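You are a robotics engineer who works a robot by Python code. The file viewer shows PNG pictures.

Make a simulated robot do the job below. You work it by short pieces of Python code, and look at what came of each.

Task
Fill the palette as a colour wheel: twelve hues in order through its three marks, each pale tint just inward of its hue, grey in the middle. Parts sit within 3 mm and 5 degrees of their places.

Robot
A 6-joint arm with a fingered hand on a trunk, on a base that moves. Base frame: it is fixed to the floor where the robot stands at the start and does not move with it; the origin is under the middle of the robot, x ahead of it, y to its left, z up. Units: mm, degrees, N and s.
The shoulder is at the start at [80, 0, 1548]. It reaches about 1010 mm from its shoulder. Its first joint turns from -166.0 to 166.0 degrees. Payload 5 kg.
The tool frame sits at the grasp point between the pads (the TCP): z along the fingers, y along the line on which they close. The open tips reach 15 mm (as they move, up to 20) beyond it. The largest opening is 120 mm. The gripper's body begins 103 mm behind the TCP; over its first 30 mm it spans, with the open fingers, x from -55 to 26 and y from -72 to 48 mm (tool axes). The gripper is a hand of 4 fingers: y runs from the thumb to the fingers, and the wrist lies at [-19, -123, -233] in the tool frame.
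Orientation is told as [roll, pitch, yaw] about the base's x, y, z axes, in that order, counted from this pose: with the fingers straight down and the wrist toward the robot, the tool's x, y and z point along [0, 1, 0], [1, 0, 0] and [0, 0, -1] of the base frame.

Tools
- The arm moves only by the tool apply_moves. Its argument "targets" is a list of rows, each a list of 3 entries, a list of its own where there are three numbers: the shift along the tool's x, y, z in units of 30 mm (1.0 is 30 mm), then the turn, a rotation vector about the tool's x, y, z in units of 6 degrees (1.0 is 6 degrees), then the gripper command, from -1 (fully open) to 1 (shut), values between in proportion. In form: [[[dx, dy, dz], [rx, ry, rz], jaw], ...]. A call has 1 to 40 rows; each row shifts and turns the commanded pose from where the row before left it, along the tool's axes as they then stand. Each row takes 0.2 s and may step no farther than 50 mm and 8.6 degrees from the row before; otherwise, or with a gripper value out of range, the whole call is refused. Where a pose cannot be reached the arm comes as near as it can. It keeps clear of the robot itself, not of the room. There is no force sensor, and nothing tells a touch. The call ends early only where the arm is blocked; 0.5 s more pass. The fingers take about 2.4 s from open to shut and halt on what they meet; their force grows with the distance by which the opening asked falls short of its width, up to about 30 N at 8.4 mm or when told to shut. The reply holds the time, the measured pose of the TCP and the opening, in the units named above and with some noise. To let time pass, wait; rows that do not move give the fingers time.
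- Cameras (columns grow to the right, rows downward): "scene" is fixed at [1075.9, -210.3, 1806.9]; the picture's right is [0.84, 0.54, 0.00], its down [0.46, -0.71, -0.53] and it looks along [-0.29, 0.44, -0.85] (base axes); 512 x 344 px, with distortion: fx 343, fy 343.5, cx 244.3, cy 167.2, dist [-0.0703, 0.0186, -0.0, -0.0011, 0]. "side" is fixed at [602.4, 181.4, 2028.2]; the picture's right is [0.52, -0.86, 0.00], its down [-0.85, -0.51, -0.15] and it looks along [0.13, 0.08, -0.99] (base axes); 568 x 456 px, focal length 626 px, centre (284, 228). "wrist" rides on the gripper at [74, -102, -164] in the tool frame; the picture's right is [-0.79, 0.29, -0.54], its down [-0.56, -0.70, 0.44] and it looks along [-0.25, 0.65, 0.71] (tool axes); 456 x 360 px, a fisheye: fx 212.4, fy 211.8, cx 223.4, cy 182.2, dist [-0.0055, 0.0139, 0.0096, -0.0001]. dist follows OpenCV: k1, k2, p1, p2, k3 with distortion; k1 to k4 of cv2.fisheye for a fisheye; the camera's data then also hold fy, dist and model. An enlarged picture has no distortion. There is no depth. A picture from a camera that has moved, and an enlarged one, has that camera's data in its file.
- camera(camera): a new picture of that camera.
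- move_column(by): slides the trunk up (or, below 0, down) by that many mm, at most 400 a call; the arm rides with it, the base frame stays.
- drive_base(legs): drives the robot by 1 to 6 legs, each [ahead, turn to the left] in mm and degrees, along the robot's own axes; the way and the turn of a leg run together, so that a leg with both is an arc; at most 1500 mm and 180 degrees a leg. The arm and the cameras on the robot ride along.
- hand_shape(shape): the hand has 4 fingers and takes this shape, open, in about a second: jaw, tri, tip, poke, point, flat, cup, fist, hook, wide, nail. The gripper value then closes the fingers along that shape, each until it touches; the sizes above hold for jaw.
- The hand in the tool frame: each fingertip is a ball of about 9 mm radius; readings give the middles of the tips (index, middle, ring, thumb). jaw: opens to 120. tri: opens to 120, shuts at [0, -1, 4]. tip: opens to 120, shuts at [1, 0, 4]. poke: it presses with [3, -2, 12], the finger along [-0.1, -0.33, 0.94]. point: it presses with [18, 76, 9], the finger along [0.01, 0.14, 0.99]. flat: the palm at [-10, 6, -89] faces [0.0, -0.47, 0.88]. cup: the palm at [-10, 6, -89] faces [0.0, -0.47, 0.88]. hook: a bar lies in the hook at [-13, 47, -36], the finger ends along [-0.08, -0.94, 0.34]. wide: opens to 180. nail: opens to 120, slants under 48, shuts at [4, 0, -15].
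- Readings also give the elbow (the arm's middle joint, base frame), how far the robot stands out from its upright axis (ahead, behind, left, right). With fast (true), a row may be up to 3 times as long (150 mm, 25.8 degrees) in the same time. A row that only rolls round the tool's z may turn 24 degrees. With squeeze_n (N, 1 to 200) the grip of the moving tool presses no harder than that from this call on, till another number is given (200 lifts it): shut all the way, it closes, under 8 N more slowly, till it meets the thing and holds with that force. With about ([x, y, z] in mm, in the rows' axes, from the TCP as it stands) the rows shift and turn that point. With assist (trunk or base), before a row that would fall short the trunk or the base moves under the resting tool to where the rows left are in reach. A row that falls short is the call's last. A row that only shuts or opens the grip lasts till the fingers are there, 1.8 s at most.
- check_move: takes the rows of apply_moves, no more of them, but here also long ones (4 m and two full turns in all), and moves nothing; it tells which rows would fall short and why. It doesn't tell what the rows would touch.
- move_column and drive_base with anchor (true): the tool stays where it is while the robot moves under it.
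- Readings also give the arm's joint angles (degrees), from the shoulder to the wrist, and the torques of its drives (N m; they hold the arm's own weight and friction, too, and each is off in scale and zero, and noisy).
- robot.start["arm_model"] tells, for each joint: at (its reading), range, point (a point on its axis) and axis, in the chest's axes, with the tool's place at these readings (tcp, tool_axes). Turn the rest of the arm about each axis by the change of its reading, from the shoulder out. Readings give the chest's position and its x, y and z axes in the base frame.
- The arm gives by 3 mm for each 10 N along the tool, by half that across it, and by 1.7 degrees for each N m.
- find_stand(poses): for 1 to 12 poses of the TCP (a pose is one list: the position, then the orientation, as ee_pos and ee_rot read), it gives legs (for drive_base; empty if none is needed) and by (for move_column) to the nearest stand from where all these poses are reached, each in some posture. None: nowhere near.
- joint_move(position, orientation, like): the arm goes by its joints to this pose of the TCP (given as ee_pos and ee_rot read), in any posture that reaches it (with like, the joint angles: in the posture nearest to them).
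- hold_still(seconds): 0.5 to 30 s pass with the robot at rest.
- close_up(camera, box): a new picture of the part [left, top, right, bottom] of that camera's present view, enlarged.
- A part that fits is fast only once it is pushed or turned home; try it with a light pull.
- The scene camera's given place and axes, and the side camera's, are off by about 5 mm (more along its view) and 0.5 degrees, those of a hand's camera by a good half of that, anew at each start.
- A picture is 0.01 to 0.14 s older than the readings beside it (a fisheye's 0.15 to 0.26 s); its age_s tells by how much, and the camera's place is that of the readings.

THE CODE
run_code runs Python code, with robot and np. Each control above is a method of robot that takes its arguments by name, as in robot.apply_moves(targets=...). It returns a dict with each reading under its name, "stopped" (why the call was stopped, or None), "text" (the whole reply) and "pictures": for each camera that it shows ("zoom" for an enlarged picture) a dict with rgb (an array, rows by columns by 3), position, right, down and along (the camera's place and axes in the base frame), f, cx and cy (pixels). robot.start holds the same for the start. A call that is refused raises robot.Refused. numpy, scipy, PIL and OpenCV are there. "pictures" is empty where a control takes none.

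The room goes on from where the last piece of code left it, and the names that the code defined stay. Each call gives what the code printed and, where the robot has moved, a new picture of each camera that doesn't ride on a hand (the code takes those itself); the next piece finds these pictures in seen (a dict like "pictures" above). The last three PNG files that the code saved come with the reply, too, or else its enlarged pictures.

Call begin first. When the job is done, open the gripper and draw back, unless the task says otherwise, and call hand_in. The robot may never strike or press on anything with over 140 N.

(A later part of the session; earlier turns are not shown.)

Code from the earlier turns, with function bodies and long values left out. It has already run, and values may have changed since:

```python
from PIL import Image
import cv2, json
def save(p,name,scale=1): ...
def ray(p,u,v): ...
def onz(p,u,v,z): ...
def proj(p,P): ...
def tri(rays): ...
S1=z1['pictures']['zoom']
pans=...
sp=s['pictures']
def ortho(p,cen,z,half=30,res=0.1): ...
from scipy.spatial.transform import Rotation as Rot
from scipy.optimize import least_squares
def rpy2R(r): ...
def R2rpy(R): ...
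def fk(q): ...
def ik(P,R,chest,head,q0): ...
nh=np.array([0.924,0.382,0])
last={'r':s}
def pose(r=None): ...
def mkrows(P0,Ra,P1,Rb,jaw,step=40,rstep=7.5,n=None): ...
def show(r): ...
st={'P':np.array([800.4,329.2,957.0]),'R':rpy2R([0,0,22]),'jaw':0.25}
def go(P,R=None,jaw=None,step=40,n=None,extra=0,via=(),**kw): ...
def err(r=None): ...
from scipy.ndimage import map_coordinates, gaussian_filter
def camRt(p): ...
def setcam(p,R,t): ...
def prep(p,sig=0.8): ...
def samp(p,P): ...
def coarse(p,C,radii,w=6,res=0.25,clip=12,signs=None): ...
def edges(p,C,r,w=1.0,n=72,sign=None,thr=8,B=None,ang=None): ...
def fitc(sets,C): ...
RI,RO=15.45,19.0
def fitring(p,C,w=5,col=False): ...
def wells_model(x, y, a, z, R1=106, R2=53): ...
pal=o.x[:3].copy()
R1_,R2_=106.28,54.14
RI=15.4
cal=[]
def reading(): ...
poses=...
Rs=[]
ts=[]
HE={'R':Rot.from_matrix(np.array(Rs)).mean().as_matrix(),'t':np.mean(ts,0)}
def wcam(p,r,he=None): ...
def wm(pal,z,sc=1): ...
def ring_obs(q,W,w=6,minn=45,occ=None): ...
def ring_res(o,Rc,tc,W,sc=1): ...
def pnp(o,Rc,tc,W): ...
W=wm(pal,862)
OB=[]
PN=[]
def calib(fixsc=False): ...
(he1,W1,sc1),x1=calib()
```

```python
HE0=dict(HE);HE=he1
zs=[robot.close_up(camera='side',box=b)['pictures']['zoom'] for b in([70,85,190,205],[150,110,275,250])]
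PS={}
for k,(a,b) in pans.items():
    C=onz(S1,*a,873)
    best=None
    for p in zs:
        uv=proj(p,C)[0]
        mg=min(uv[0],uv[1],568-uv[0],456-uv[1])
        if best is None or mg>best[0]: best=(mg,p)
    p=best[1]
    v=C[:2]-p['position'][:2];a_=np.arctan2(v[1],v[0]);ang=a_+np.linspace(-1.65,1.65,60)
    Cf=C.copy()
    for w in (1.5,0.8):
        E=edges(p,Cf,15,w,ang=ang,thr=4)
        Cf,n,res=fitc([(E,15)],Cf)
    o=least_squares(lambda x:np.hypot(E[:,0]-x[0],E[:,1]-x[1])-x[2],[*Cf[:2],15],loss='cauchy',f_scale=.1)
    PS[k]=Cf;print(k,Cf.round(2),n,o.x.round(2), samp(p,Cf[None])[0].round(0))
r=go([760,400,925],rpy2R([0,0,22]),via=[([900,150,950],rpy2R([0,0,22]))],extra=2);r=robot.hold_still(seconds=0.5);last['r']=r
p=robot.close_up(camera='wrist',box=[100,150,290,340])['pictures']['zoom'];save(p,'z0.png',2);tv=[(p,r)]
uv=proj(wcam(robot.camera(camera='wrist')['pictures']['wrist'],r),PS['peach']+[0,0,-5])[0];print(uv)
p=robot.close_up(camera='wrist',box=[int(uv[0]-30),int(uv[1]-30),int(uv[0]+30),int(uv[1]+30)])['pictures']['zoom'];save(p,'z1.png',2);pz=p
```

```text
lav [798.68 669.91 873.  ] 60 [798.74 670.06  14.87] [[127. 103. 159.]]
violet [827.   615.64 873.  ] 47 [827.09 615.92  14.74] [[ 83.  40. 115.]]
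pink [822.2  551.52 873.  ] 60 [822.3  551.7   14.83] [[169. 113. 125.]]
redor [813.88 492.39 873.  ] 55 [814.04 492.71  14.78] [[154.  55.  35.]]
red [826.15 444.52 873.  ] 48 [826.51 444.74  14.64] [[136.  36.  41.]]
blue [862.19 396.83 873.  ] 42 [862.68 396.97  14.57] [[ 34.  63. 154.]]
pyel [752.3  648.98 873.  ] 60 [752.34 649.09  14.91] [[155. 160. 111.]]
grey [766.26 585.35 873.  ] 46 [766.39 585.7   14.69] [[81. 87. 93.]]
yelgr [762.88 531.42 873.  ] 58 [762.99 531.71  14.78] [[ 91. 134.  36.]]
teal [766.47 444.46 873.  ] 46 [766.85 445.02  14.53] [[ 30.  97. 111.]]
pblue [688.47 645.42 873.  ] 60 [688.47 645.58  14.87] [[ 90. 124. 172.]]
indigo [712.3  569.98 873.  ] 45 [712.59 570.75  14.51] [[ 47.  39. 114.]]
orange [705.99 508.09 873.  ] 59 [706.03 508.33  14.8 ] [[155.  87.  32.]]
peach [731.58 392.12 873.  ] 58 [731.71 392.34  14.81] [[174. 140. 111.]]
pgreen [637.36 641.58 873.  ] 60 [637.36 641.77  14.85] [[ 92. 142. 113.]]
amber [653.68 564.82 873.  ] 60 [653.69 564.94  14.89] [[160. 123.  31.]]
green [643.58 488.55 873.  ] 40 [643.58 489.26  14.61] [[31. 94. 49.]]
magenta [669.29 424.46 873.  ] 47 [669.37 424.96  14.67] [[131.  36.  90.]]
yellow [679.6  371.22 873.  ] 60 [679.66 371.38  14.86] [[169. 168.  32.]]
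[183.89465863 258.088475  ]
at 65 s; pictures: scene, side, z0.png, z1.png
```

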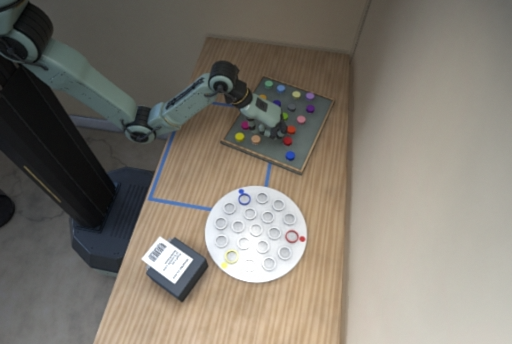

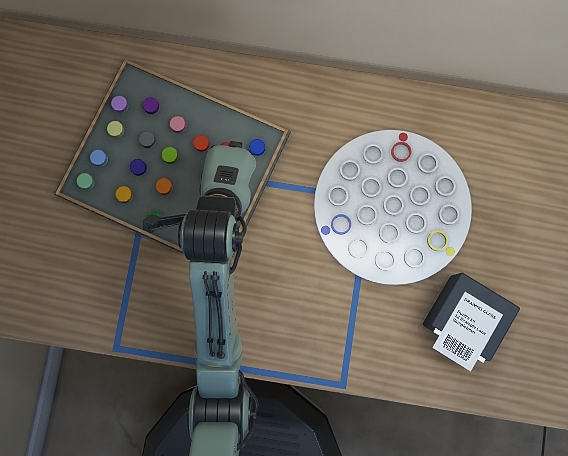

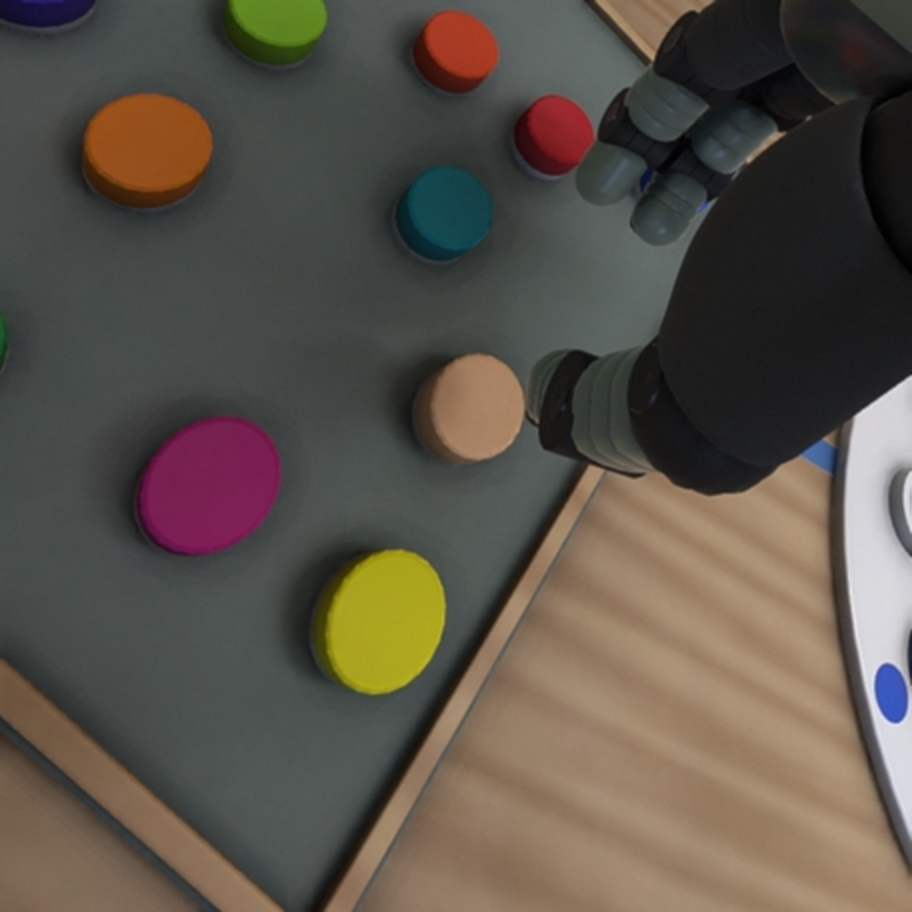

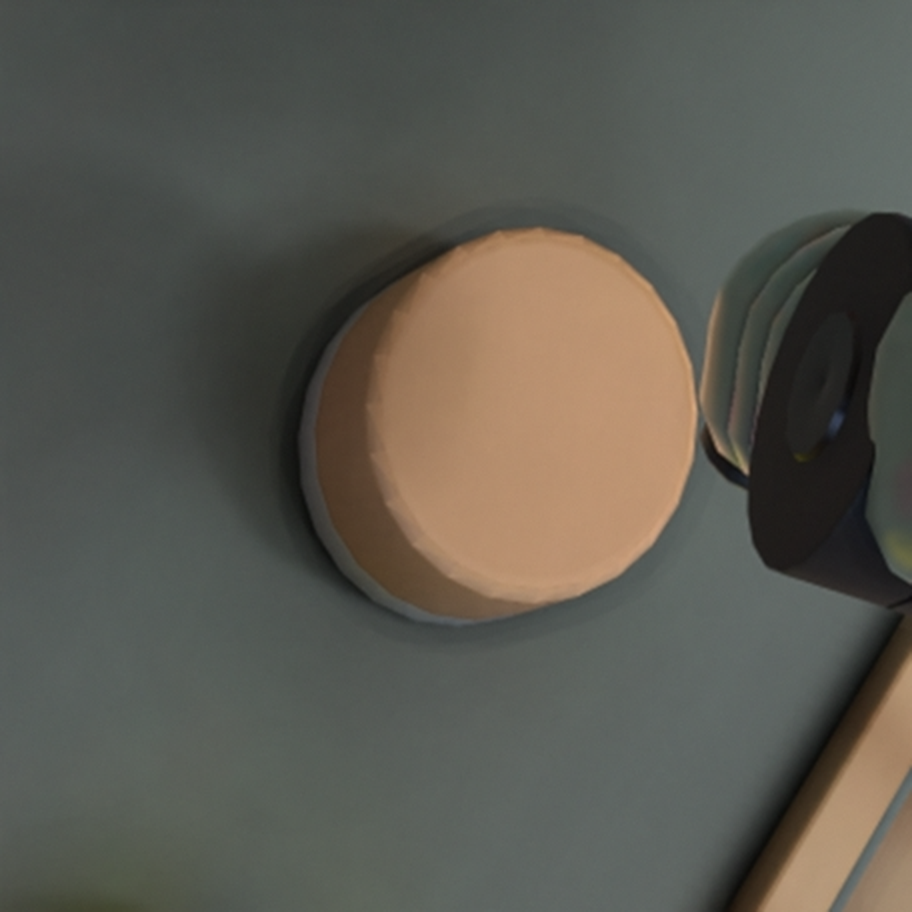

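```python
for P,rp in [([800,450,920],[0,0,22]),([700,440,920],[0,0,40]),([760,560,920],[0,0,45]),([820,560,930],[0,0,60]),([680,330,920],[0,0,10])]:
    r=go(P,rpy2R(rp),extra=2);r=robot.hold_still(seconds=0.5);last['r']=r
    p=robot.close_up(camera='wrist',box=[90,130,250,290])['pictures']['zoom'];tv.append((p,r));print(err())
def lab(p):
    if 'lab' not in p:
        L=cv2.cvtColor(np.asarray(p['rgb']).astype(np.float32)/255,cv2.COLOR_RGB2Lab);p['lab']=cv2.GaussianBlur(L,(0,0),0.7)
    return p['lab']
def pixrays(p,uv):
    d=np.c_[(uv[:,0]-p['cx'])/p['f'],(uv[:,1]-p['cy'])/p['f'],np.ones(len(uv))];return d/np.linalg.norm(d,axis=1)[:,None]
def sil(p,C,h,r=15,B=None,n=90):
    B=np.eye(3) if B is None else B
    a=np.linspace(0,2*np.pi,120,endpoint=False);D=np.outer(np.cos(a),B[:,0])+np.outer(np.sin(a),B[:,1])
    uv=proj(p,np.vstack([C+r*D,C+r*D-h*B[:,2]]))
    from scipy.spatial import ConvexHull
    v=uv[ConvexHull(uv).vertices];v=np.vstack([v,v[:1]]);L=np.r_[0,np.cumsum(np.linalg.norm(np.diff(v,axis=0),axis=1))]
    t=np.linspace(0,L[-1],n,endpoint=False);q=np.c_[np.interp(t,L,v[:,0]),np.interp(t,L,v[:,1])]
    tg=np.roll(q,-1,0)-np.roll(q,1,0);nr=np.c_[tg[:,1],-tg[:,0]];nr/=np.linalg.norm(nr,axis=1)[:,None]
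    if ((q-q.mean(0))*nr).sum()<0:nr=-nr
    return q,nr
def sil_edges(p,C,h,wmm,r=15,B=None,n=90,wl=0.25,thr=1.0):
    q,nr=sil(p,C,h,r,B,n);ppm=p['f']/np.linalg.norm(C-p['position'])
    g=np.arange(-wmm*ppm-1,wmm*ppm+1,0.2);U=q[:,None,:]+nr[:,None,:]*g[None,:,None];im=lab(p)
    v=np.stack([map_coordinates(im[...,c],[U[...,1]-.5,U[...,0]-.5],order=1,mode='nearest') for c in range(3)],-1)
    c0=im[tuple(np.clip((proj(p,C)[0][::-1]).astype(int),0,np.array(im.shape[:2])-1))];ch=np.hypot(c0[1],c0[2])
    d=np.gradient(gaussian_filter(v,(0,2,0),mode='nearest'),0.2,axis=1)
    if ch>12: sc=-(d[...,1]*c0[1]+d[...,2]*c0[2])/ch
    else: sc=np.linalg.norm(d,axis=-1)
    k=sc.argmax(1);ii=np.arange(n);H,W_=im.shape[:2];uv=U[ii,k]
    ok=(k>2)&(k<len(g)-3)&(sc[ii,k]>thr)&(uv[:,0]>2)&(uv[:,0]<W_-2)&(uv[:,1]>2)&(uv[:,1]<H-2)
    return uv[ok]
def cyl_res(dc,Rc,tc,C,h,r=15,B=None):
    B=np.eye(3) if B is None else B
    d=dc@Rc.T@B;o=(tc-C)@B
    A=(o+d*((0-o[2])/d[:,2])[:,None])[:,:2];Bb=(o+d*((-h-o[2])/d[:,2])[:,None])[:,:2]
    e=Bb-A;t=np.clip(-(A*e).sum(1)/np.maximum((e*e).sum(1),1e-9),0,1)
    return np.linalg.norm(A+e*t[:,None],axis=1)-r
def fitpan(q,C,h,ws=(5,2.5,1.2,0.7),r=15):
    Rc,tc=camRt(q);C=np.array(C,float)
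    for w in ws:
        uv=sil_edges(q,C,h,w,r)
        if len(uv)<15: return C,0,uv
        dc=pixrays(q,uv)
        o=least_squares(lambda x:cyl_res(dc,Rc,tc,np.r_[x,C[2]],h,r),C[:2],loss='cauchy',f_scale=w/4);C=np.r_[o.x,C[2]]
    return C,int((abs(o.fun)<0.4).sum()),uv
TO=[];ims=[]
for vi,(p,r) in enumerate(tv):
    q=wcam(p,r);im=np.array(p['rgb']).copy();im=cv2.resize(im,None,fx=2,fy=2,interpolation=cv2.INTER_CUBIC)
    for k,C in PS.items():
        if k=='grey':continue
        C=C+[0,0,3];uv=proj(q,C)[0]
        if not(30<uv[0]<426 and 30<uv[1]<426):continue
        Cf,n,uv=fitpan(q,C,12)
        if n>45: TO.append((vi,k,pixrays(q,uv)));print(vi,k,(Cf-C).round(1),n)
        for u in uv: cv2.circle(im,(int(u[0]*2),int(u[1]*2)),1,(255,255,255),-1)
    ims.append(im)
Image.fromarray(np.vstack([np.hstack(ims[:3]),np.hstack(ims[3:])])).resize((2052,1368)).save('zz.png')
```

```text
(array([ 0.4, -1.3,  0.4]), array([ 0.17, -0.15, -0.2 ]))
(array([-0.4, -1.5,  1.5]), array([ 0.09,  0.21, -0.2 ]))
(array([-0.6, -1.2,  3.3]), array([ 0.  ,  0.14, -0.  ]))
(array([ 0.4, -0.7,  1.9]), array([ 0.17, -0.1 ,  0.1 ]))
(array([ 0.8, -1.3,  0.3]), array([ 0.02, -0.1 ,  0.2 ]))
0 teal [-0.1 -0.8  0. ] 57
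0 orange [ 0.1 -1.2  0. ] 55
0 peach [-0.2 -0.8  0. ] 60
0 magenta [ 0.5 -0.5  0. ] 57
0 yellow [-0.1 -0.3  0. ] 64
1 pink [-0.7 -1.7  0. ] 58
1 yelgr [-0.1 -1.   0. ] 50
1 teal [-0.2  0.2  0. ] 49
1 orange [ 0.5 -0.5  0. ] 50
2 amber [-0.6 -1.5  0. ] 51
2 magenta [-1.   0.6  0. ] 50
3 lav [-1.4 -0.9  0. ] 84
3 pyel [-1.2 -0.8  0. ] 89
3 yelgr [-0.9  0.3  0. ] 50
3 pblue [-0.7 -0.7  0. ] 83
3 indigo [-0.8  0.6  0. ] 50
3 amber [-0.6 -0.4  0. ] 65
4 lav [ 0.1 -1.6  0. ] 61
4 pink [-0.1  0.1  0. ] 49
4 pyel [ 0.5 -1.2  0. ] 57
4 yelgr [0.7 0.8 0. ] 48
5 yellow [ 0.1 -0.3  0. ] 46
at 75 s; pictures: scene, side
```

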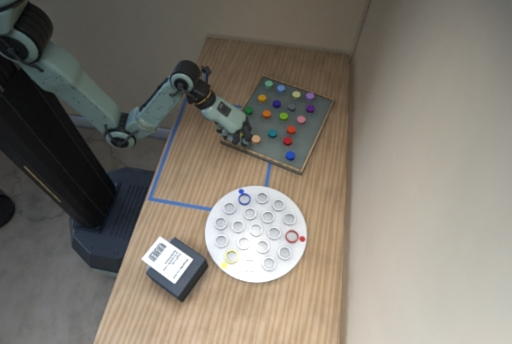

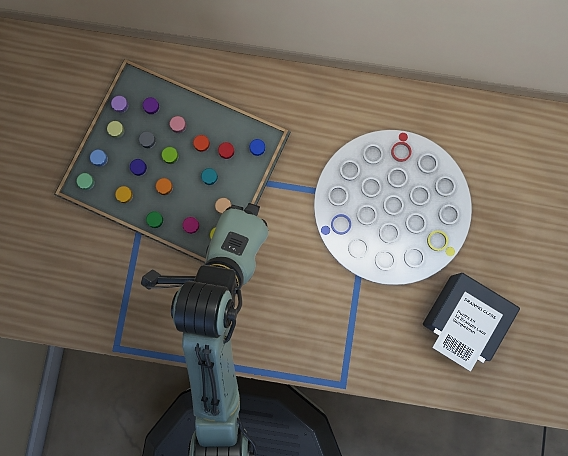

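```python
h_,r_,zt=13.,14.85,876.
for it in range(3):
    TO=[]
    for vi,(p,r) in enumerate(tv):
        q=wcam(p,r)
        for k,C in PS.items():
            if k=='grey':continue
            C=np.r_[C[:2],zt];uv=proj(q,C)[0]
            if not(30<uv[0]<426 and 30<uv[1]<426):continue
            Cf,n,uv=fitpan(q,C,h_,ws=(4,2.5,2),r=r_)
            if n>45: TO.append((vi,k,pixrays(q,uv)))
    ks=sorted({k for _,k,_ in TO});c0=np.mean([PS[k] for k in PS],0)
    def tr(x,C):
        d=(C-c0)[:2];a=np.radians(x[2]);return c0[:2]+x[:2]+(1+x[3]/100)*np.array([[np.cos(a),-np.sin(a)],[np.sin(a),np.cos(a)]])@d
    def f(x):
        out=[];e=x[7:7+36].reshape(6,6);dk=x[43:].reshape(-1,2)
        for vi,k,dc in TO:
            P,R=pose(tv[vi][1]);P=P+e[vi,:3];R=Rot.from_rotvec(np.radians(e[vi,3:])).as_matrix()@R
            rs=cyl_res(dc,R@HE['R'],P+R@HE['t'],np.r_[tr(x,PS[k])+dk[ks.index(k)],x[4]],x[5],x[6]);out.append(np.tanh(rs/.4)*.4/.3)
        return np.concatenate(out+[(e[:,:3]/.5).ravel(),(e[:,3:]/.1).ravel(),dk.ravel()/.25])
    x=np.zeros(43+2*len(ks));x[4:7]=zt,h_,r_;x[1]=-.5
    o=least_squares(f,x);zt,h_,r_=o.x[4:7];print(len(TO),o.x[:7].round(2),np.sqrt(np.diag(np.linalg.inv(o.jac.T@o.jac)))[:7].round(2))
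print(o.x[7:43].reshape(6,6).round(2))
xt=o.x.copy();PW={k:np.r_[tr(xt,C),zt] for k,C in PS.items()}
# side elevation of the red pan from the scene camera and wrist camera
def elev(p,C,half=20,res=0.05):
    v=(p['position']-C);v[2]=0;v/=np.linalg.norm(v);u=np.array([-v[1],v[0],0])
    a=np.radians(np.arange(-70,70,0.25));zz=np.arange(4,-26,-res)
    P=C+15*(np.cos(a)[None,:,None]*v+np.sin(a)[None,:,None]*u)+zz[:,None,None]*np.array([0,0,1.])
    return samp(p,P)[0].clip(0,255).astype(np.uint8)
r=last['r'];wf=wcam(robot.camera(camera='wrist')['pictures']['wrist'],r)
ims=[]
for k in('teal','peach'):
    uv=proj(wf,PW[k]-[0,0,8])[0];p=robot.close_up(camera='wrist',box=[int(uv[0]-25),int(uv[1]-25),int(uv[0]+25),int(uv[1]+25)])['pictures']['zoom']
    q=wcam(p,r);Cf,n,_=fitpan(q,PW[k],h_,r=r_);e=elev(q,Cf)
    for zz in range(0,26,2): cv2.line(e,(0,(4+zz)*20),(25 if zz%10 else 60,(4+zz)*20),(255,255,255),1)
    ims.append(np.vstack([cv2.resize(p['rgb'],(560,560)),e]))
Image.fromarray(np.hstack(ims)).save('z0.png')
```

```text
31 [ 5.8000e-01 -1.9000e-01 -4.0000e-02  3.0000e-02  8.7325e+02  1.1980e+01
  1.4850e+01] [0.39 0.29 0.05 0.29 0.65 0.06 0.04]
34 [ 4.9000e-01 -2.6000e-01 -4.0000e-02 -7.0000e-02  8.7344e+02  1.1900e+01
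  1.4840e+01] [0.39 0.29 0.05 0.29 0.65 0.06 0.04]
34 [ 4.9000e-01 -2.6000e-01 -4.0000e-02 -6.0000e-02  8.7343e+02  1.1910e+01
  1.4840e+01] [0.39 0.29 0.05 0.29 0.65 0.06 0.04]
[[ 0.03  0.63 -0.79  0.1  -0.04  0.08]
 [ 0.    0.64  0.46 -0.18  0.05  0.13]
 [ 0.56 -0.32  0.33  0.07  0.08  0.08]
 [ 0.88 -0.3  -1.11 -0.17 -0.05 -0.11]
 [-0.57 -0.95  0.58 -0.13  0.05 -0.07]
 [-0.9   0.29  0.53  0.07  0.    0.  ]]
at 75 s; pictures: z0.png
```

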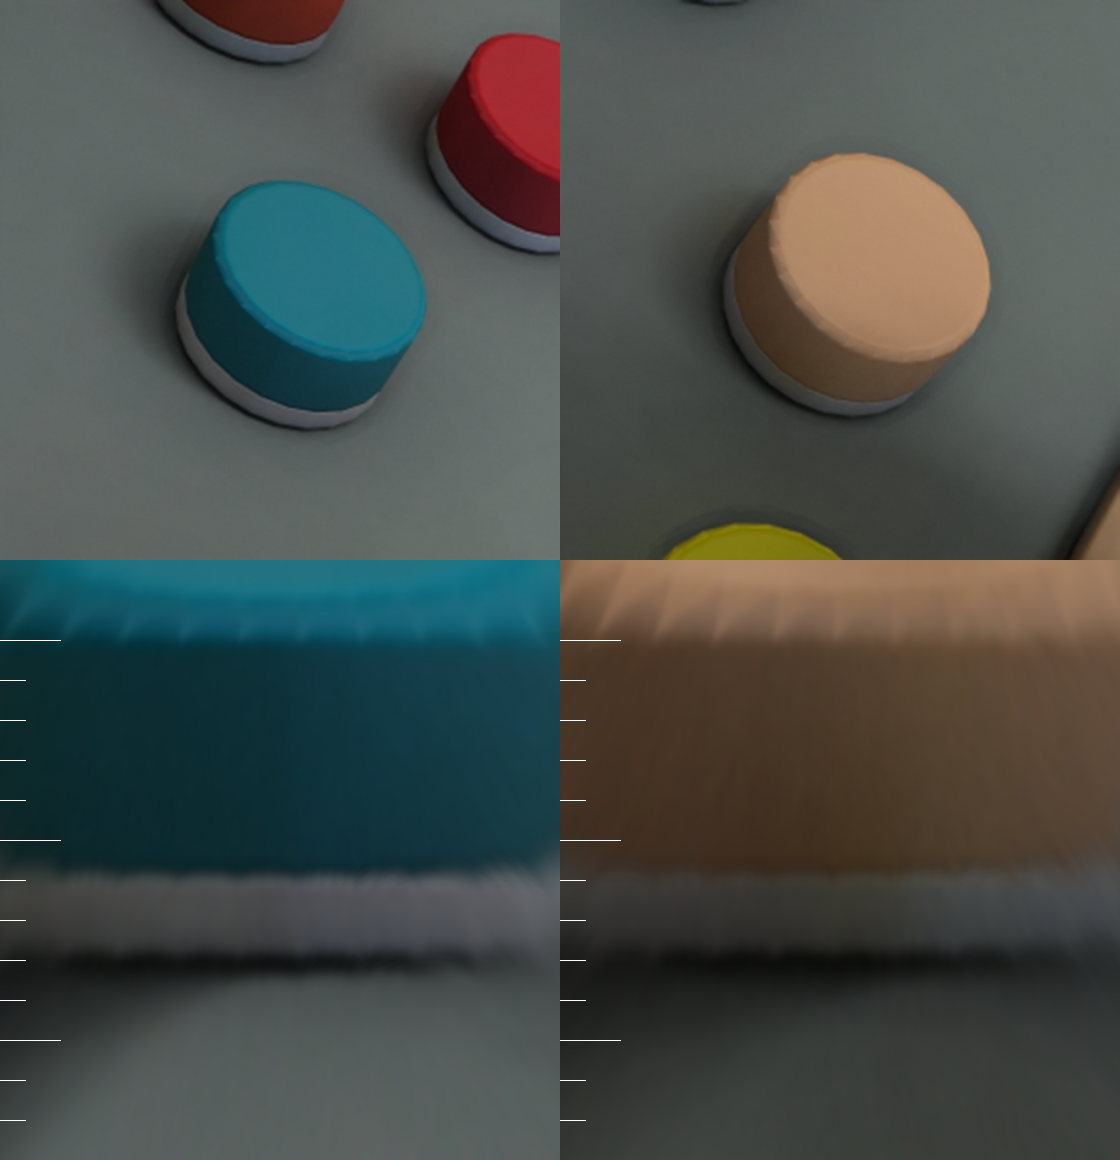

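```python
order12=['red','redor','orange','amber','yellow','yelgr','green','teal','blue','indigo','violet','magenta']
names=order12+['pink','peach','pyel','pgreen','pblue','lav','grey'];slot={k:i for i,k in enumerate(names)}
placed=[]
corners=np.array([[881.2,711.5],[923.5,364.8],[632.1,331.9],[588.9,681.9]])
corners=np.array([onz(S1,*a,864)[:2] for a in[(184,10),(514,153),(382,433),(42,281)]])
def segd(p,a,b):
    t=np.clip((p-a)@(b-a)/((b-a)@(b-a)),0,1);return np.linalg.norm(p-a-t*(b-a))
def clearance(C,yaw,others,rim=False,op=29):
    R=rpy2R([0,0,yaw]);best=99
    for t in([10.8,op,0],[-10.8,op,0],[0,-op-2,0],[10.8,op+5,0],[-10.8,op+5,0],[0,-op-7,0]):
        p=(C+R@np.array(t))[:2]
        for O in others: best=min(best,np.linalg.norm(p-O[:2])-15-9.5)
        if rim:
            for i in range(4): best=min(best,segd(p,corners[i],corners[(i+1)%4])-8-7)
    return best
def reach_ok(C,yaw):
    ch=np.array([167.9,57.7,1301.5]);ok=True
    for z in(868,925):
        q,e,pts=ik([C[0],C[1],z],rpy2R([0,0,yaw]),ch,22.2,[0,45,0,70,0,-85,0])
        ok&=e<0.5 and q[3]>20 and q[5]>-111 and (pts[3][2]>935 or pts[3]@nh<440)
    return ok
def best_yaw(C,others,rim,pref,span=45,good=8,op=29):
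    c=[(min(clearance(C,y,others,rim,op),good)-0.03*abs(y-pref),y) for y in np.arange(pref-span,pref+span+1,3)]
    for sc,y in sorted(c,reverse=True):
        if reach_ok(C,y): return float(y),round(clearance(C,y,others,rim,op),1)
for k in names:
    print(k,best_yaw(PW[k],[PW[j] for j in names if j!=k],True,30),best_yaw(W1[slot[k]],[W1[j] for j in range(19) if j!=slot[k]],False,15,op=27))
def settle(tol=0.4,n=3,P=None):
    # drive the measured pose onto the wished one
    P=st['W'] if P is None else P
    for i in range(n):
        e=P-pose()[0]
        if abs(e).max()<tol:break
        go(st['P']+e,extra=0)
    return pose()[0]-P
def snap(box=(175,195,265,285)):
    return wcam(robot.close_up(camera='wrist',box=list(box))['pictures']['zoom'],last['r'])
def overlay(q,uv=None,sc=2):
    im=cv2.resize(np.array(q['rgb']),None,fx=sc,fy=sc,interpolation=cv2.INTER_CUBIC)
    if uv is not None:
        for u in uv: cv2.circle(im,(int(u[0]*sc),int(u[1]*sc)),1,(255,255,0),-1)
    return im
k='blue';yaw,cl=best_yaw(PW[k],[PW[j] for j in names if j!=k],True,22);R=rpy2R([0,0,yaw])
off=np.array([0.4,1.3,0])
T=PW[k]-R@off
r=go([T[0],T[1],895],R,jaw=0.3,via=[([T[0],T[1],920],R)],extra=2);print(err(),r['opening'],r['fingertips'])
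q=snap();Cf,n,uv=fitpan(q,PW[k],h_,r=r_);print(Cf-PW[k],n);Image.fromarray(overlay(q,uv)).save('z0.png')
```

```text
red (30.0, np.float64(9.2)) (-18.0, np.float64(8.7))
redor (30.0, np.float64(9.5)) (30.0, np.float64(8.3))
orange (-15.0, np.float64(5.8)) (0.0, np.float64(8.4))
amber (54.0, np.float64(9.4)) (-30.0, np.float64(8.3))
yellow (21.0, np.float64(-0.4)) (6.0, np.float64(0.3))
yelgr (-12.0, np.float64(4.5)) (30.0, np.float64(8.6))
green (75.0, np.float64(3.4)) (-18.0, np.float64(-1.3))
teal (75.0, np.float64(6.5)) (12.0, np.float64(8.6))
blue (6.0, np.float64(6.5)) (36.0, np.float64(0.3))
indigo (63.0, np.float64(6.1)) (60.0, np.float64(2.6))
violet (36.0, np.float64(8.4)) (42.0, np.float64(8.7))
magenta (51.0, np.float64(8.6)) (12.0, np.float64(8.4))
pink (42.0, np.float64(8.3)) (-21.0, np.float64(-0.9))
peach (-12.0, np.float64(8.4)) (42.0, np.float64(0.4))
pyel (66.0, np.float64(-1.9)) (-18.0, np.float64(0.4))
pgreen (45.0, np.float64(-2.2)) (-9.0, np.float64(-3.0))
pblue (36.0, np.float64(3.1)) (21.0, np.float64(-0.4))
lav (-6.0, np.float64(2.3)) (0.0, np.float64(0.3))
grey (51.0, np.float64(7.8)) (-9.0, np.float64(-3.0))
(array([-0.6, -0.6,  2.4]), array([0. , 0. , 0.1])) 42.1 [[11.1, 29.7, 5.2], [-10.9, 30.1, 5.0], [-32.9, -9.0, -64.2], [1.1, -31.2, 3.2]]
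[-0.4065779  -0.09662481  0.        ] 81
at 76 s; pictures: scene, side, z0.png
```

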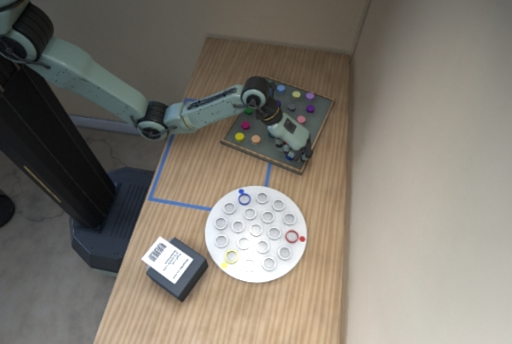

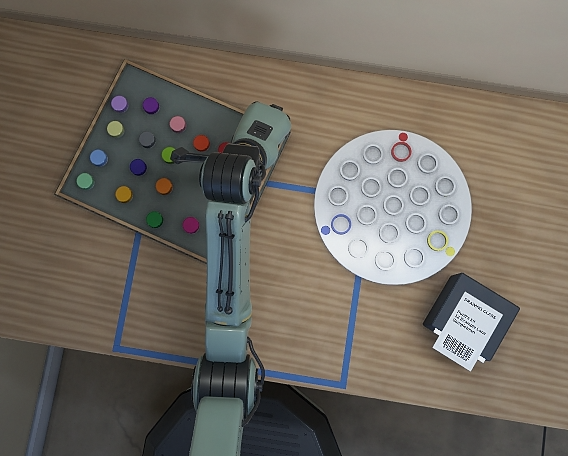

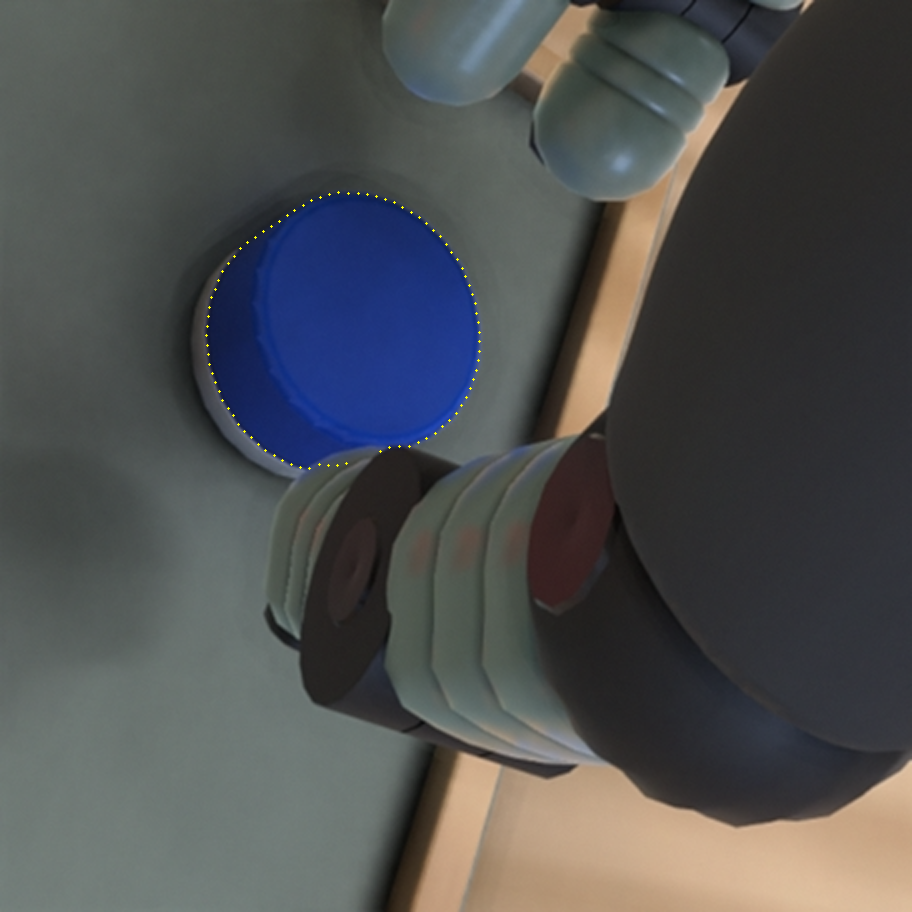

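```python
T=Cf-R@off;Wp=np.array([T[0],T[1],874.4]);e=pose()[0]-st['P']
r=go(Wp-e,step=10,extra=1);print(pose()[0]-Wp)
print(settle(P=Wp));q0=snap()
Cf2,n,uv=fitpan(q0,Cf,h_,r=r_);P,Rm=pose();print('pan in tool',Rm.T@(Cf2-P),n)
r=go(st['P'],jaw=1,extra=2,squeeze_n=8);print(r['opening'],r['fingertips'],r['ee_pos'],r['time'])
q1=snap();Cf3,n,uv1=fitpan(q1,Cf2,h_,r=r_);P,Rm=pose();print('pan in tool',Rm.T@(Cf3-P),n,Cf3-Cf2)
r=go(st['P']+[0,0,35],step=12,extra=1);print(r['opening'],r['fingertips'],r['ee_pos'])
q2=snap();P2,Rm2=pose();Cf4,n,uv2=fitpan(q2,P2+Rm2@Rm.T@(Cf3-P),h_,r=r_);print('pan in tool',Rm2.T@(Cf4-P2),n)
Image.fromarray(np.hstack([overlay(q0,uv,1.5),overlay(q1,uv1,1.5),overlay(q2,uv2,1.5)])).save('z0.png')
```

```text
[ 1.62218889  0.3911835  -1.5       ]
[ 0.22218889 -0.3088165  -0.2       ]
pan in tool [0.93065817 1.06669512 0.76642538] 90
20.3 [[12.2, 17.6, 4.2], [-10.6, 18.4, 4.6], [-32.2, -7.8, -71.2], [0.9, -24.1, 4.1]] [860.1, 396.1, 875.3] 80.1
pan in tool [-0.74525916 -1.79411879  1.8734949 ] 64 [-3.63227664 -1.51982122  0.        ]
19.1 [[12.1, 16.2, 5.0], [-11.6, 17.5, 3.8], [-33.1, -5.5, -77.9], [0.9, -24.1, 4.1]] [860.9, 395.6, 910.6]
pan in tool [-0.81540562 -1.50079316  1.87234857] 63
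at 81 s; pictures: scene, side
```

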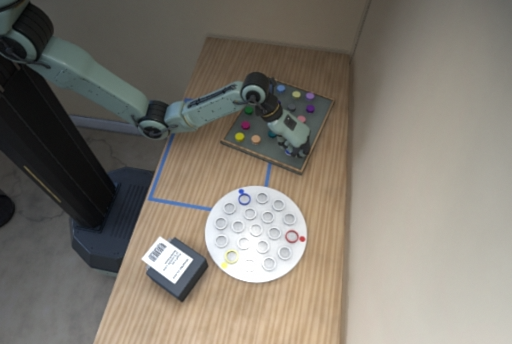

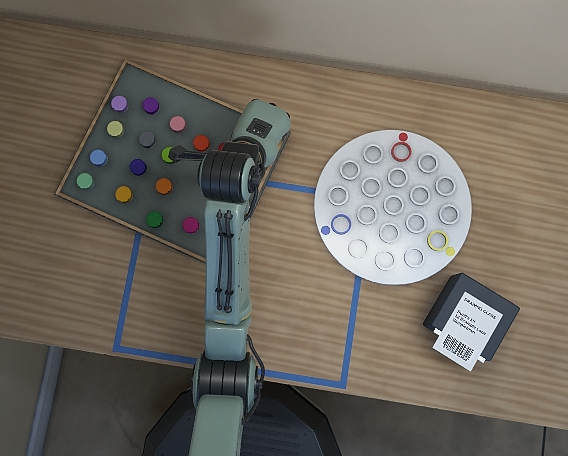

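View /workdir/runs/start0/z0.png

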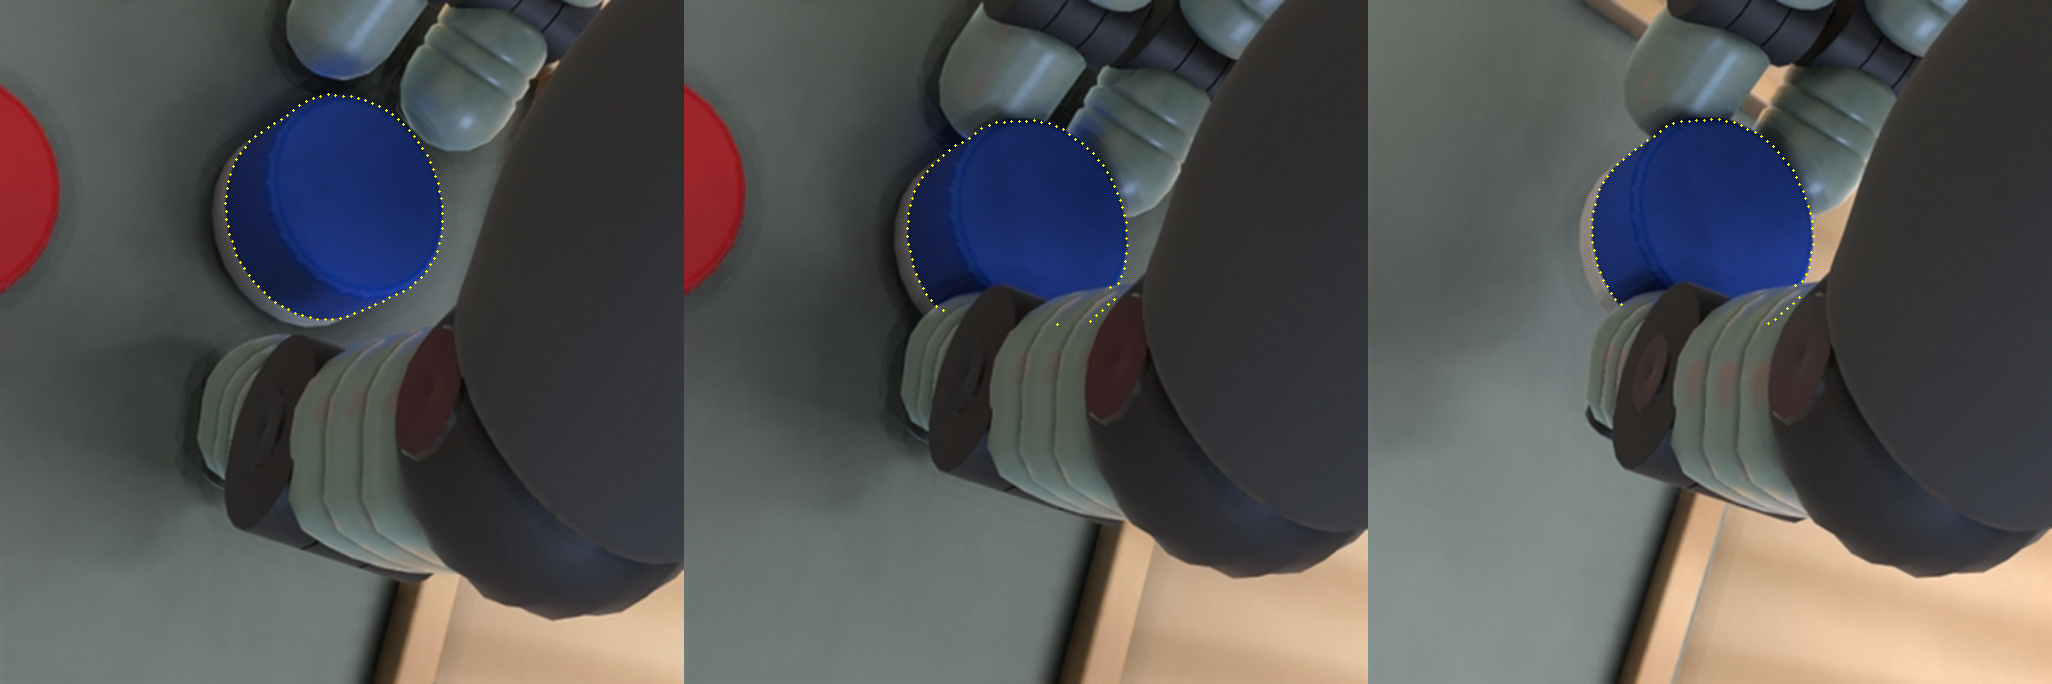

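```python
Cs=np.array(sp['side']['position']);Wside=wm(pal,862)
def side_map(x,Pts,z):
    d=(np.atleast_2d(Pts)-Cs)@Rot.from_rotvec(np.radians(x[3:6])).as_matrix().T;o=Cs+x[:3]
    return o+d*((z-o[2])/d[:,2])[:,None]
nv=len(cal)+len(tv)
def unp(x):
    he={'R':HE0['R']@Rot.from_rotvec(x[:3]/200).as_matrix(),'t':HE0['t']+x[3:6]}
    Wn=side_map(x[6:12],Wside,x[12]);sc=np.linalg.norm(Wn[:12]-Wn[18],axis=1).mean()/R1_
    return he,Wn,sc
def f(x):
    he,Wn,sc=unp(x);e=x[16:16+6*nv].reshape(nv,6);dk=x[16+6*nv:].reshape(-1,2);out=[]
    def cam(r,e):
        P,R=pose(r);P=P+e[:3];R=Rot.from_rotvec(np.radians(e[3:])).as_matrix()@R;return R@he['R'],P+R@he['t']
    for k,(p,r) in enumerate(cal):
        out.append(np.tanh(ring_res(OB[k][::5],*cam(r,e[k]),Wn,sc)/.4)*.4/.2)
    cams=[cam(r,e[len(cal)+i]) for i,(p,r) in enumerate(tv)]
    for vi,k,dc in TO:
        C=side_map(x[6:12],PS[k],x[13])[0];C[:2]+=dk[ks.index(k)]
        out.append(np.tanh(cyl_res(dc[::2],*cams[vi],C,x[14],x[15])/.4)*.4/.2)
    return np.concatenate(out+[(e[:,:3]/.6).ravel(),(e[:,3:]/.1).ravel(),dk.ravel()/.2,x[:3]/1.5,x[3:6]/3,x[6:9]/6,x[9:12]/.5])
x=np.zeros(16+6*nv+2*len(ks));x[:6]=x1[:6];x[12:16]=866,873.4,11.9,14.85
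o=least_squares(f,x,max_nfev=25);sd=np.sqrt(np.diag(np.linalg.inv(o.jac.T@o.jac)));print(o.x[:16].round(2));print(sd[:16].round(2))
he2,W2,sc2=unp(o.x);print(sc2,W2[18]);xj=o.x.copy();print(np.sqrt((xj[16:16+6*nv].reshape(nv,6)**2).mean(0)))
```

```text
[ 1.5000e-01 -1.0000e-02  3.8000e-01  7.4000e-01 -1.5100e+00  7.4000e-01
  7.0000e-02  2.0400e+00  1.1000e-01 -1.0000e-01 -1.0000e-02  1.3000e-01
  8.6568e+02  8.7504e+02  1.1900e+01  1.4810e+01]
[0.14 0.14 0.15 0.49 0.48 1.37 0.99 0.99 1.63 0.04 0.04 0.05 1.37 1.4
 0.05 0.02]
0.9971875530949332 [900.23337274 119.01315783 865.6794149 ]
[0.4789953  0.49285433 0.58768825 0.08379364 0.06646278 0.06291122]
at 81 s; pictures: none, as the robot has not moved
```

```python
HE=he2;WW=W2.copy();SC=sc2;ZT=xj[13];h_=11.9;r_=14.81;ZR=xj[12]
PW={k:side_map(xj[6:12],C,ZT)[0] for k,C in PS.items()}
RI,RO=15.4*SC,19.0*SC
k='blue';yaw=24;R=rpy2R([0,0,yaw]);hold=np.array([-0.3,-2.3,0.5])
T=WW[slot[k]]+[0,0,17+10]-R@hold
r=go(T,R,via=[([T[0],T[1],912],R)],step=10,extra=2);print(err(),r['opening'],r['fingertips'])
qw=snap((100,150,290,340));q=snap((182,205,252,275))
Image.fromarray(np.hstack([overlay(qw),overlay(q)])).save('z0.png')
```

```text
(array([ 0.6, -0.2,  1.4]), array([ 0.15,  0.4 , -0.  ])) 19.1 [[12.1, 16.2, 5.0], [-11.6, 17.5, 3.8], [-33.1, -5.5, -77.9], [0.9, -24.1, 4.1]]
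at 83 s; pictures: scene, side, z0.png
```

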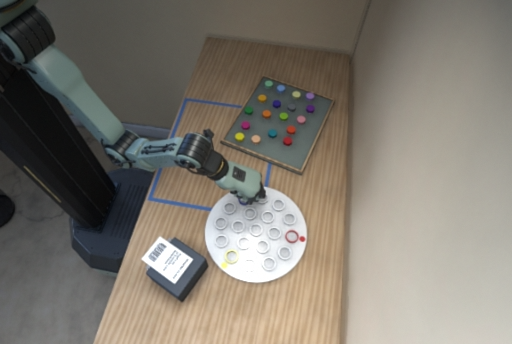

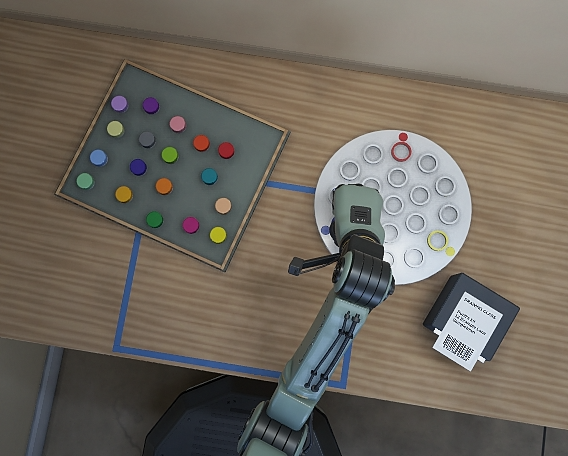

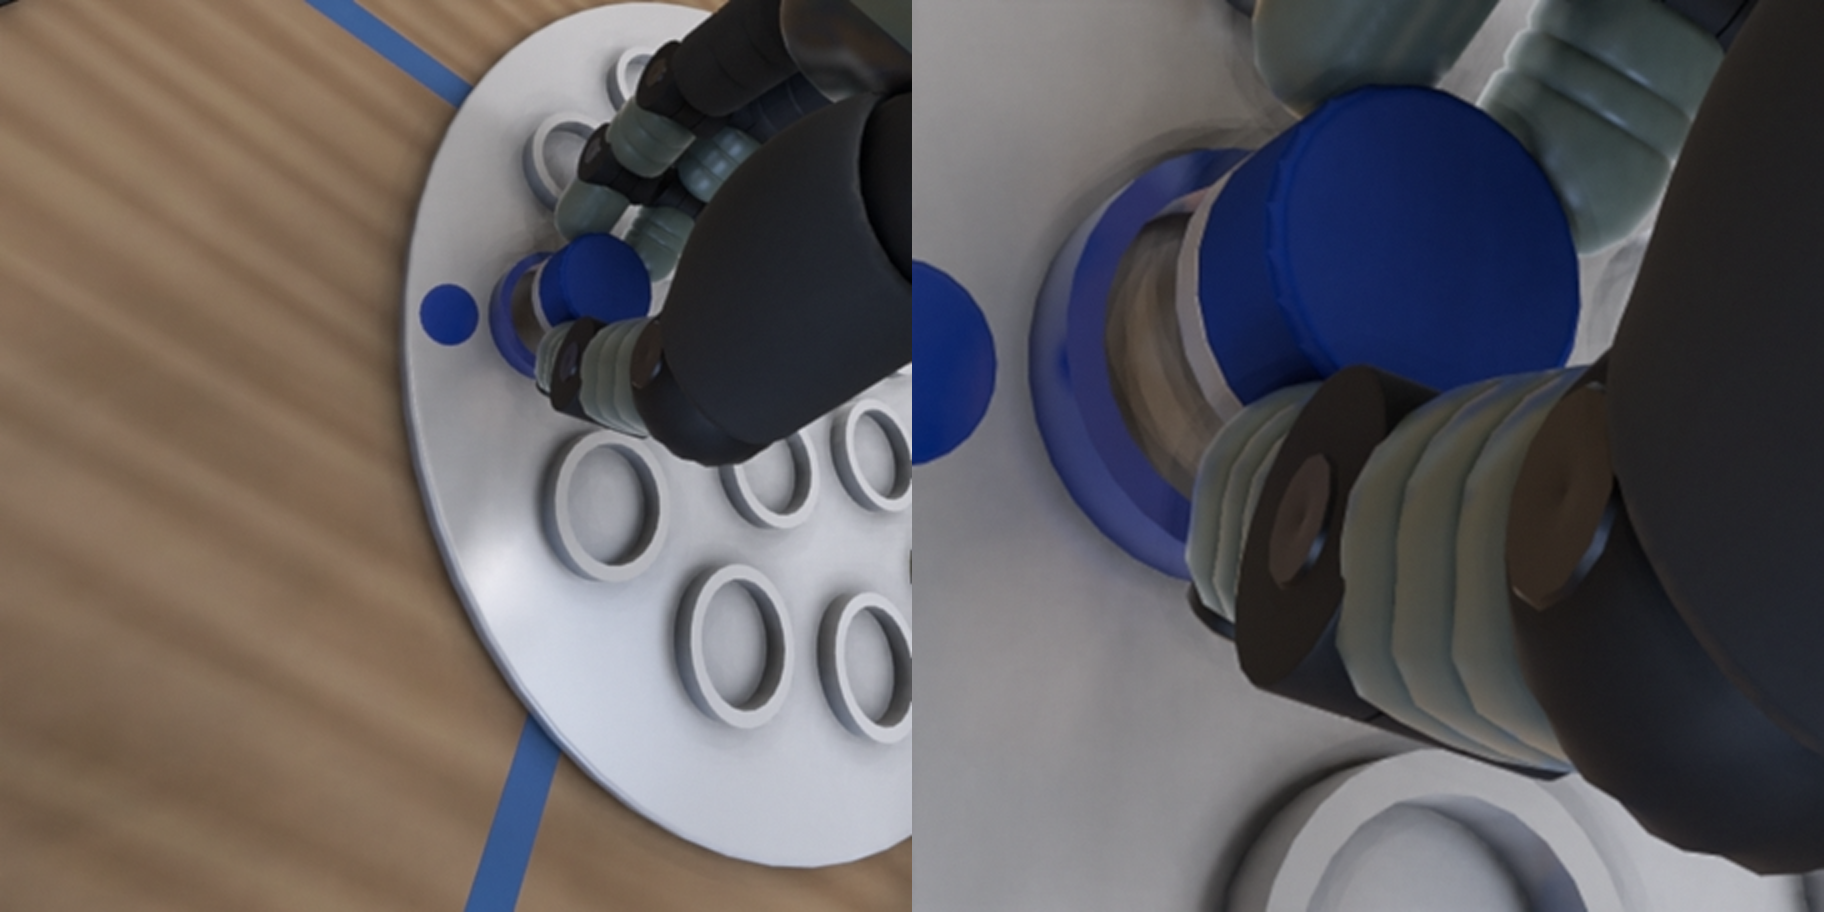

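```python
def norm_poly(p,pts): return ((np.array(pts,float)/2-[p['cx'],p['cy']])/p['f']).astype(np.float32)
HANDP=norm_poly(qw,[(660,30),(630,75),(600,115),(570,155),(548,200),(552,240),(575,300),(560,322),(533,340),(526,385),(548,422),(640,447),(680,472),(740,474),(790,450),(1100,290),(1100,-200),(800,-100)])
THUMBP=norm_poly(q,[(285,440),(330,385),(400,360),(450,345),(530,368),(690,340),(720,200),(912,200),(912,912),(270,700),(255,560)])
def inpoly(poly,dc,mg=0.0):
    xy=dc[:,:2]/dc[:,2:3]
    return np.array([cv2.pointPolygonTest(poly,(float(a),float(b)),True)>-mg for a,b in xy],bool) if len(dc) else np.zeros(0,bool)
def tiltB(tx,ty): return Rot.from_rotvec(np.radians([tx,ty,0])).as_matrix()
def zedges(p,C,B,z0,w,sign,r,span=65,n=45,thr=3):
    v=B.T@(p['position']-C);a=np.arctan2(v[1],v[0])+np.radians(np.linspace(-span,span,n))
    g=np.arange(-w,w+1e-6,0.05);D=np.outer(np.cos(a),B[:,0])+np.outer(np.sin(a),B[:,1])
    P=C+r*D[:,None,:]+(z0+g)[None,:,None]*B[:,2]
    im,ok=samp(p,P);d=np.gradient(gaussian_filter(im,(0.7,3,0),mode='nearest'),0.05,axis=1)
    v=np.linalg.norm(d,axis=-1) if sign is None else sign*d.sum(-1)/1.73
    k=v.argmax(1);ii=np.arange(n);good=(k>2)&(k<len(g)-3)&ok.all(1)&(v[ii,k]>thr)
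    return pixrays(p,proj(p,P[ii,k][good])) if good.any() else np.zeros((0,3))
def circ_res(dc,Rc,tc,C,z0,r,B):
    d=dc@Rc.T@B;o=(tc-C)@B
    return np.linalg.norm((o+d*((z0-o[2])/d[:,2])[:,None])[:,:2],axis=1)-r
def dc2uv(p,dc): return np.c_[dc[:,0]/dc[:,2]*p['f']+p['cx'],dc[:,1]/dc[:,2]*p['f']+p['cy']]
ZSH=0.0
def fitpan5(q,C,tilt=(0,0),mask=True,dprior=None,tprior=5,ws=(3,1.5,0.8,0.6),grey=False):
    Rc,tc=camRt(q);x=np.r_[C,tilt].astype(float)
    for it,w in enumerate(ws):
        B=tiltB(*x[3:]);dc=pixrays(q,sil_edges(q,x[:3],h_,w,r_,B,n=140,thr=0.4 if grey else 1.0))
        ds=zedges(q,x[:3],B,ZSH,0.8,1,r_) if w<1 else np.zeros((0,3))
        if mask: dc=dc[~inpoly(THUMBP,dc)];ds=ds[~inpoly(THUMBP,ds)]
        d0=np.linalg.norm(C-tc)
        def f(y):
            B=tiltB(*y[3:]);fs=max(w/5,0.12)
            a=np.r_[cyl_res(dc,Rc,tc,y[:3],h_,r_,B),circ_res(ds,Rc,tc,y[:3],ZSH,r_,B)]
            a=np.sign(a)*fs*np.sqrt(np.log1p((a/fs)**2))/0.25
            dp=(d0,0.3) if w>1 else (dprior or (d0,20))
            return np.r_[a,y[3:]/(1.5 if w>2 else tprior),(np.linalg.norm(y[:3]-tc)-dp[0])/dp[1]]
        o=least_squares(f,x);x=o.x
    B=tiltB(*x[3:]);a=cyl_res(dc,Rc,tc,x[:3],h_,r_,B);b=circ_res(ds,Rc,tc,x[:3],ZSH,r_,B)
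    return dict(C=x[:3],tilt=x[3:],B=B,d=np.linalg.norm(x[:3]-tc),n=int((abs(a)<.25).sum()),ns=int((abs(b)<.3).sum()),med=np.median(abs(a)),sb=np.median(b) if len(b) else 0,uv=dc2uv(q,np.vstack([dc,ds])))
def ring_obs2(q,W,w,pansC,mg=0.0):
    Rc,tc=camRt(q);obs=[];H,Wd=q['rgb'].shape[:2]
    for i,C in enumerate(W):
        uv=proj(q,C)[0];m=25*q['f']/200
        if not(-m<uv[0]<Wd+m and -m<uv[1]<H+m):continue
        col=i in(0,4,8)
        for rr,sg in((RI,1),(RO,-1)):
            if sg==1 and names[i] in placed: continue
            E=edges(q,C,rr,w,n=72,sign=None if col else sg,thr=7)
            if not len(E):continue
            d=(E-tc)@Rc;d/=np.linalg.norm(d,axis=1)[:,None];ok=~inpoly(HANDP,d,mg)
            for Cp in pansC:
                if np.linalg.norm((Cp-C)[:2])<60: ok&=cyl_res(d,Rc,tc,Cp,9.5 if Cp[2]<ZR+11 else 16.5,15)>0.5+w*0.6
            obs.append(np.c_[d,np.full(len(d),i),np.full(len(d),rr)][ok])
    return np.vstack(obs)
ZSEAT=ZR+8.5
def locate(qs,heldT=None,mg=0.0,ws=(1.7,1.0,0.6)):
    Rc0,tc0=camRt(qs[0]);x=np.zeros(6)
    cam=lambda x:(Rot.from_rotvec(np.radians(x[:3])).as_matrix()@Rc0,tc0+x[3:])
    for w in ws:
        Rc,tc=cam(x);pc=[np.r_[WW[slot[k]][:2],ZSEAT] for k in placed]
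        if heldT is not None: pc.append(tc+Rc@heldT)
        o=np.vstack([ring_obs2(setcam(q,Rc,tc),WW,w,pc,mg) for q in qs]);fs=max(w/4,.15)
        def f(x):
            a=ring_res(o,*cam(x),WW);return np.r_[np.sign(a)*fs*np.sqrt(np.log1p((a/fs)**2))/0.4,x[:3]/0.12,x[3:]/[3,3,0.8]]
        sol=least_squares(f,x);x=sol.x
    a=ring_res(o,*cam(x),WW)
    return dict(R=cam(x)[0],t=cam(x)[1],x=x,n=int((abs(a)<.25).sum()),N=len(a),med=np.median(abs(a)),o=o[abs(a)<.25])
P,Rm=pose();Rc,tc=camRt(q);heldT=Rc.T@(P+Rm@hold-tc)
L=locate([qw,q],heldT);print(L['x'].round(2),L['n'],L['N'],L['med'])
qq=setcam(q,L['R'],L['t']);F=fitpan5(qq,L['t']+L['R']@heldT)
print({a:np.round(b,2) for a,b in F.items() if a not in('uv','B')});print('foot-well',(F['C']-16.5*F['B'][:,2]-WW[8]).round(2))
for qx,nm,mk in((q0,'pre',False),(q1,'closed',True),(q2,'lifted',True)):
    Rc,tc=camRt(qx);G=fitpan5(qx,tc+Rc@(heldT if mk else heldT+Rc.T@np.array([3.,1,0])),mask=mk);print(nm,{a:np.round(b,2) for a,b in G.items() if a not in('uv','B')})
Image.fromarray(np.hstack([overlay(qw,dc2uv(qw,L['o'])),overlay(q,np.vstack([F['uv'],dc2uv(q,L['o'])]))])).save('z0.png')
```

```text
[-0.04 -0.04 -0.03 -0.89  0.24  0.95] 743 787 0.09442041979445293
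{'C': array([816.52, 185.58, 895.87]), 'tilt': array([-0.5 ,  0.92]), 'd': np.float64(205.5), 'n': np.int64(83), 'ns': np.int64(22), 'med': np.float64(0.06), 'sb': np.float64(-0.02)}
foot-well [-1.18  0.26 13.69]
pre {'C': array([862.45, 396.41, 872.93]), 'tilt': array([0.63, 0.71]), 'd': np.float64(207.08), 'n': np.int64(140), 'ns': np.int64(45), 'med': np.float64(0.04), 'sb': np.float64(-0.03)}
closed {'C': array([857.94, 395.37, 874.36]), 'tilt': array([0.65, 1.16]), 'd': np.float64(205.39), 'n': np.int64(84), 'ns': np.int64(25), 'med': np.float64(0.05), 'sb': np.float64(-0.01)}
lifted {'C': array([858.84, 395.15, 909.87]), 'tilt': array([-1.14,  0.65]), 'd': np.float64(205.19), 'n': np.int64(81), 'ns': np.int64(21), 'med': np.float64(0.05), 'sb': np.float64(-0.01)}
at 83 s; pictures: z0.png
```

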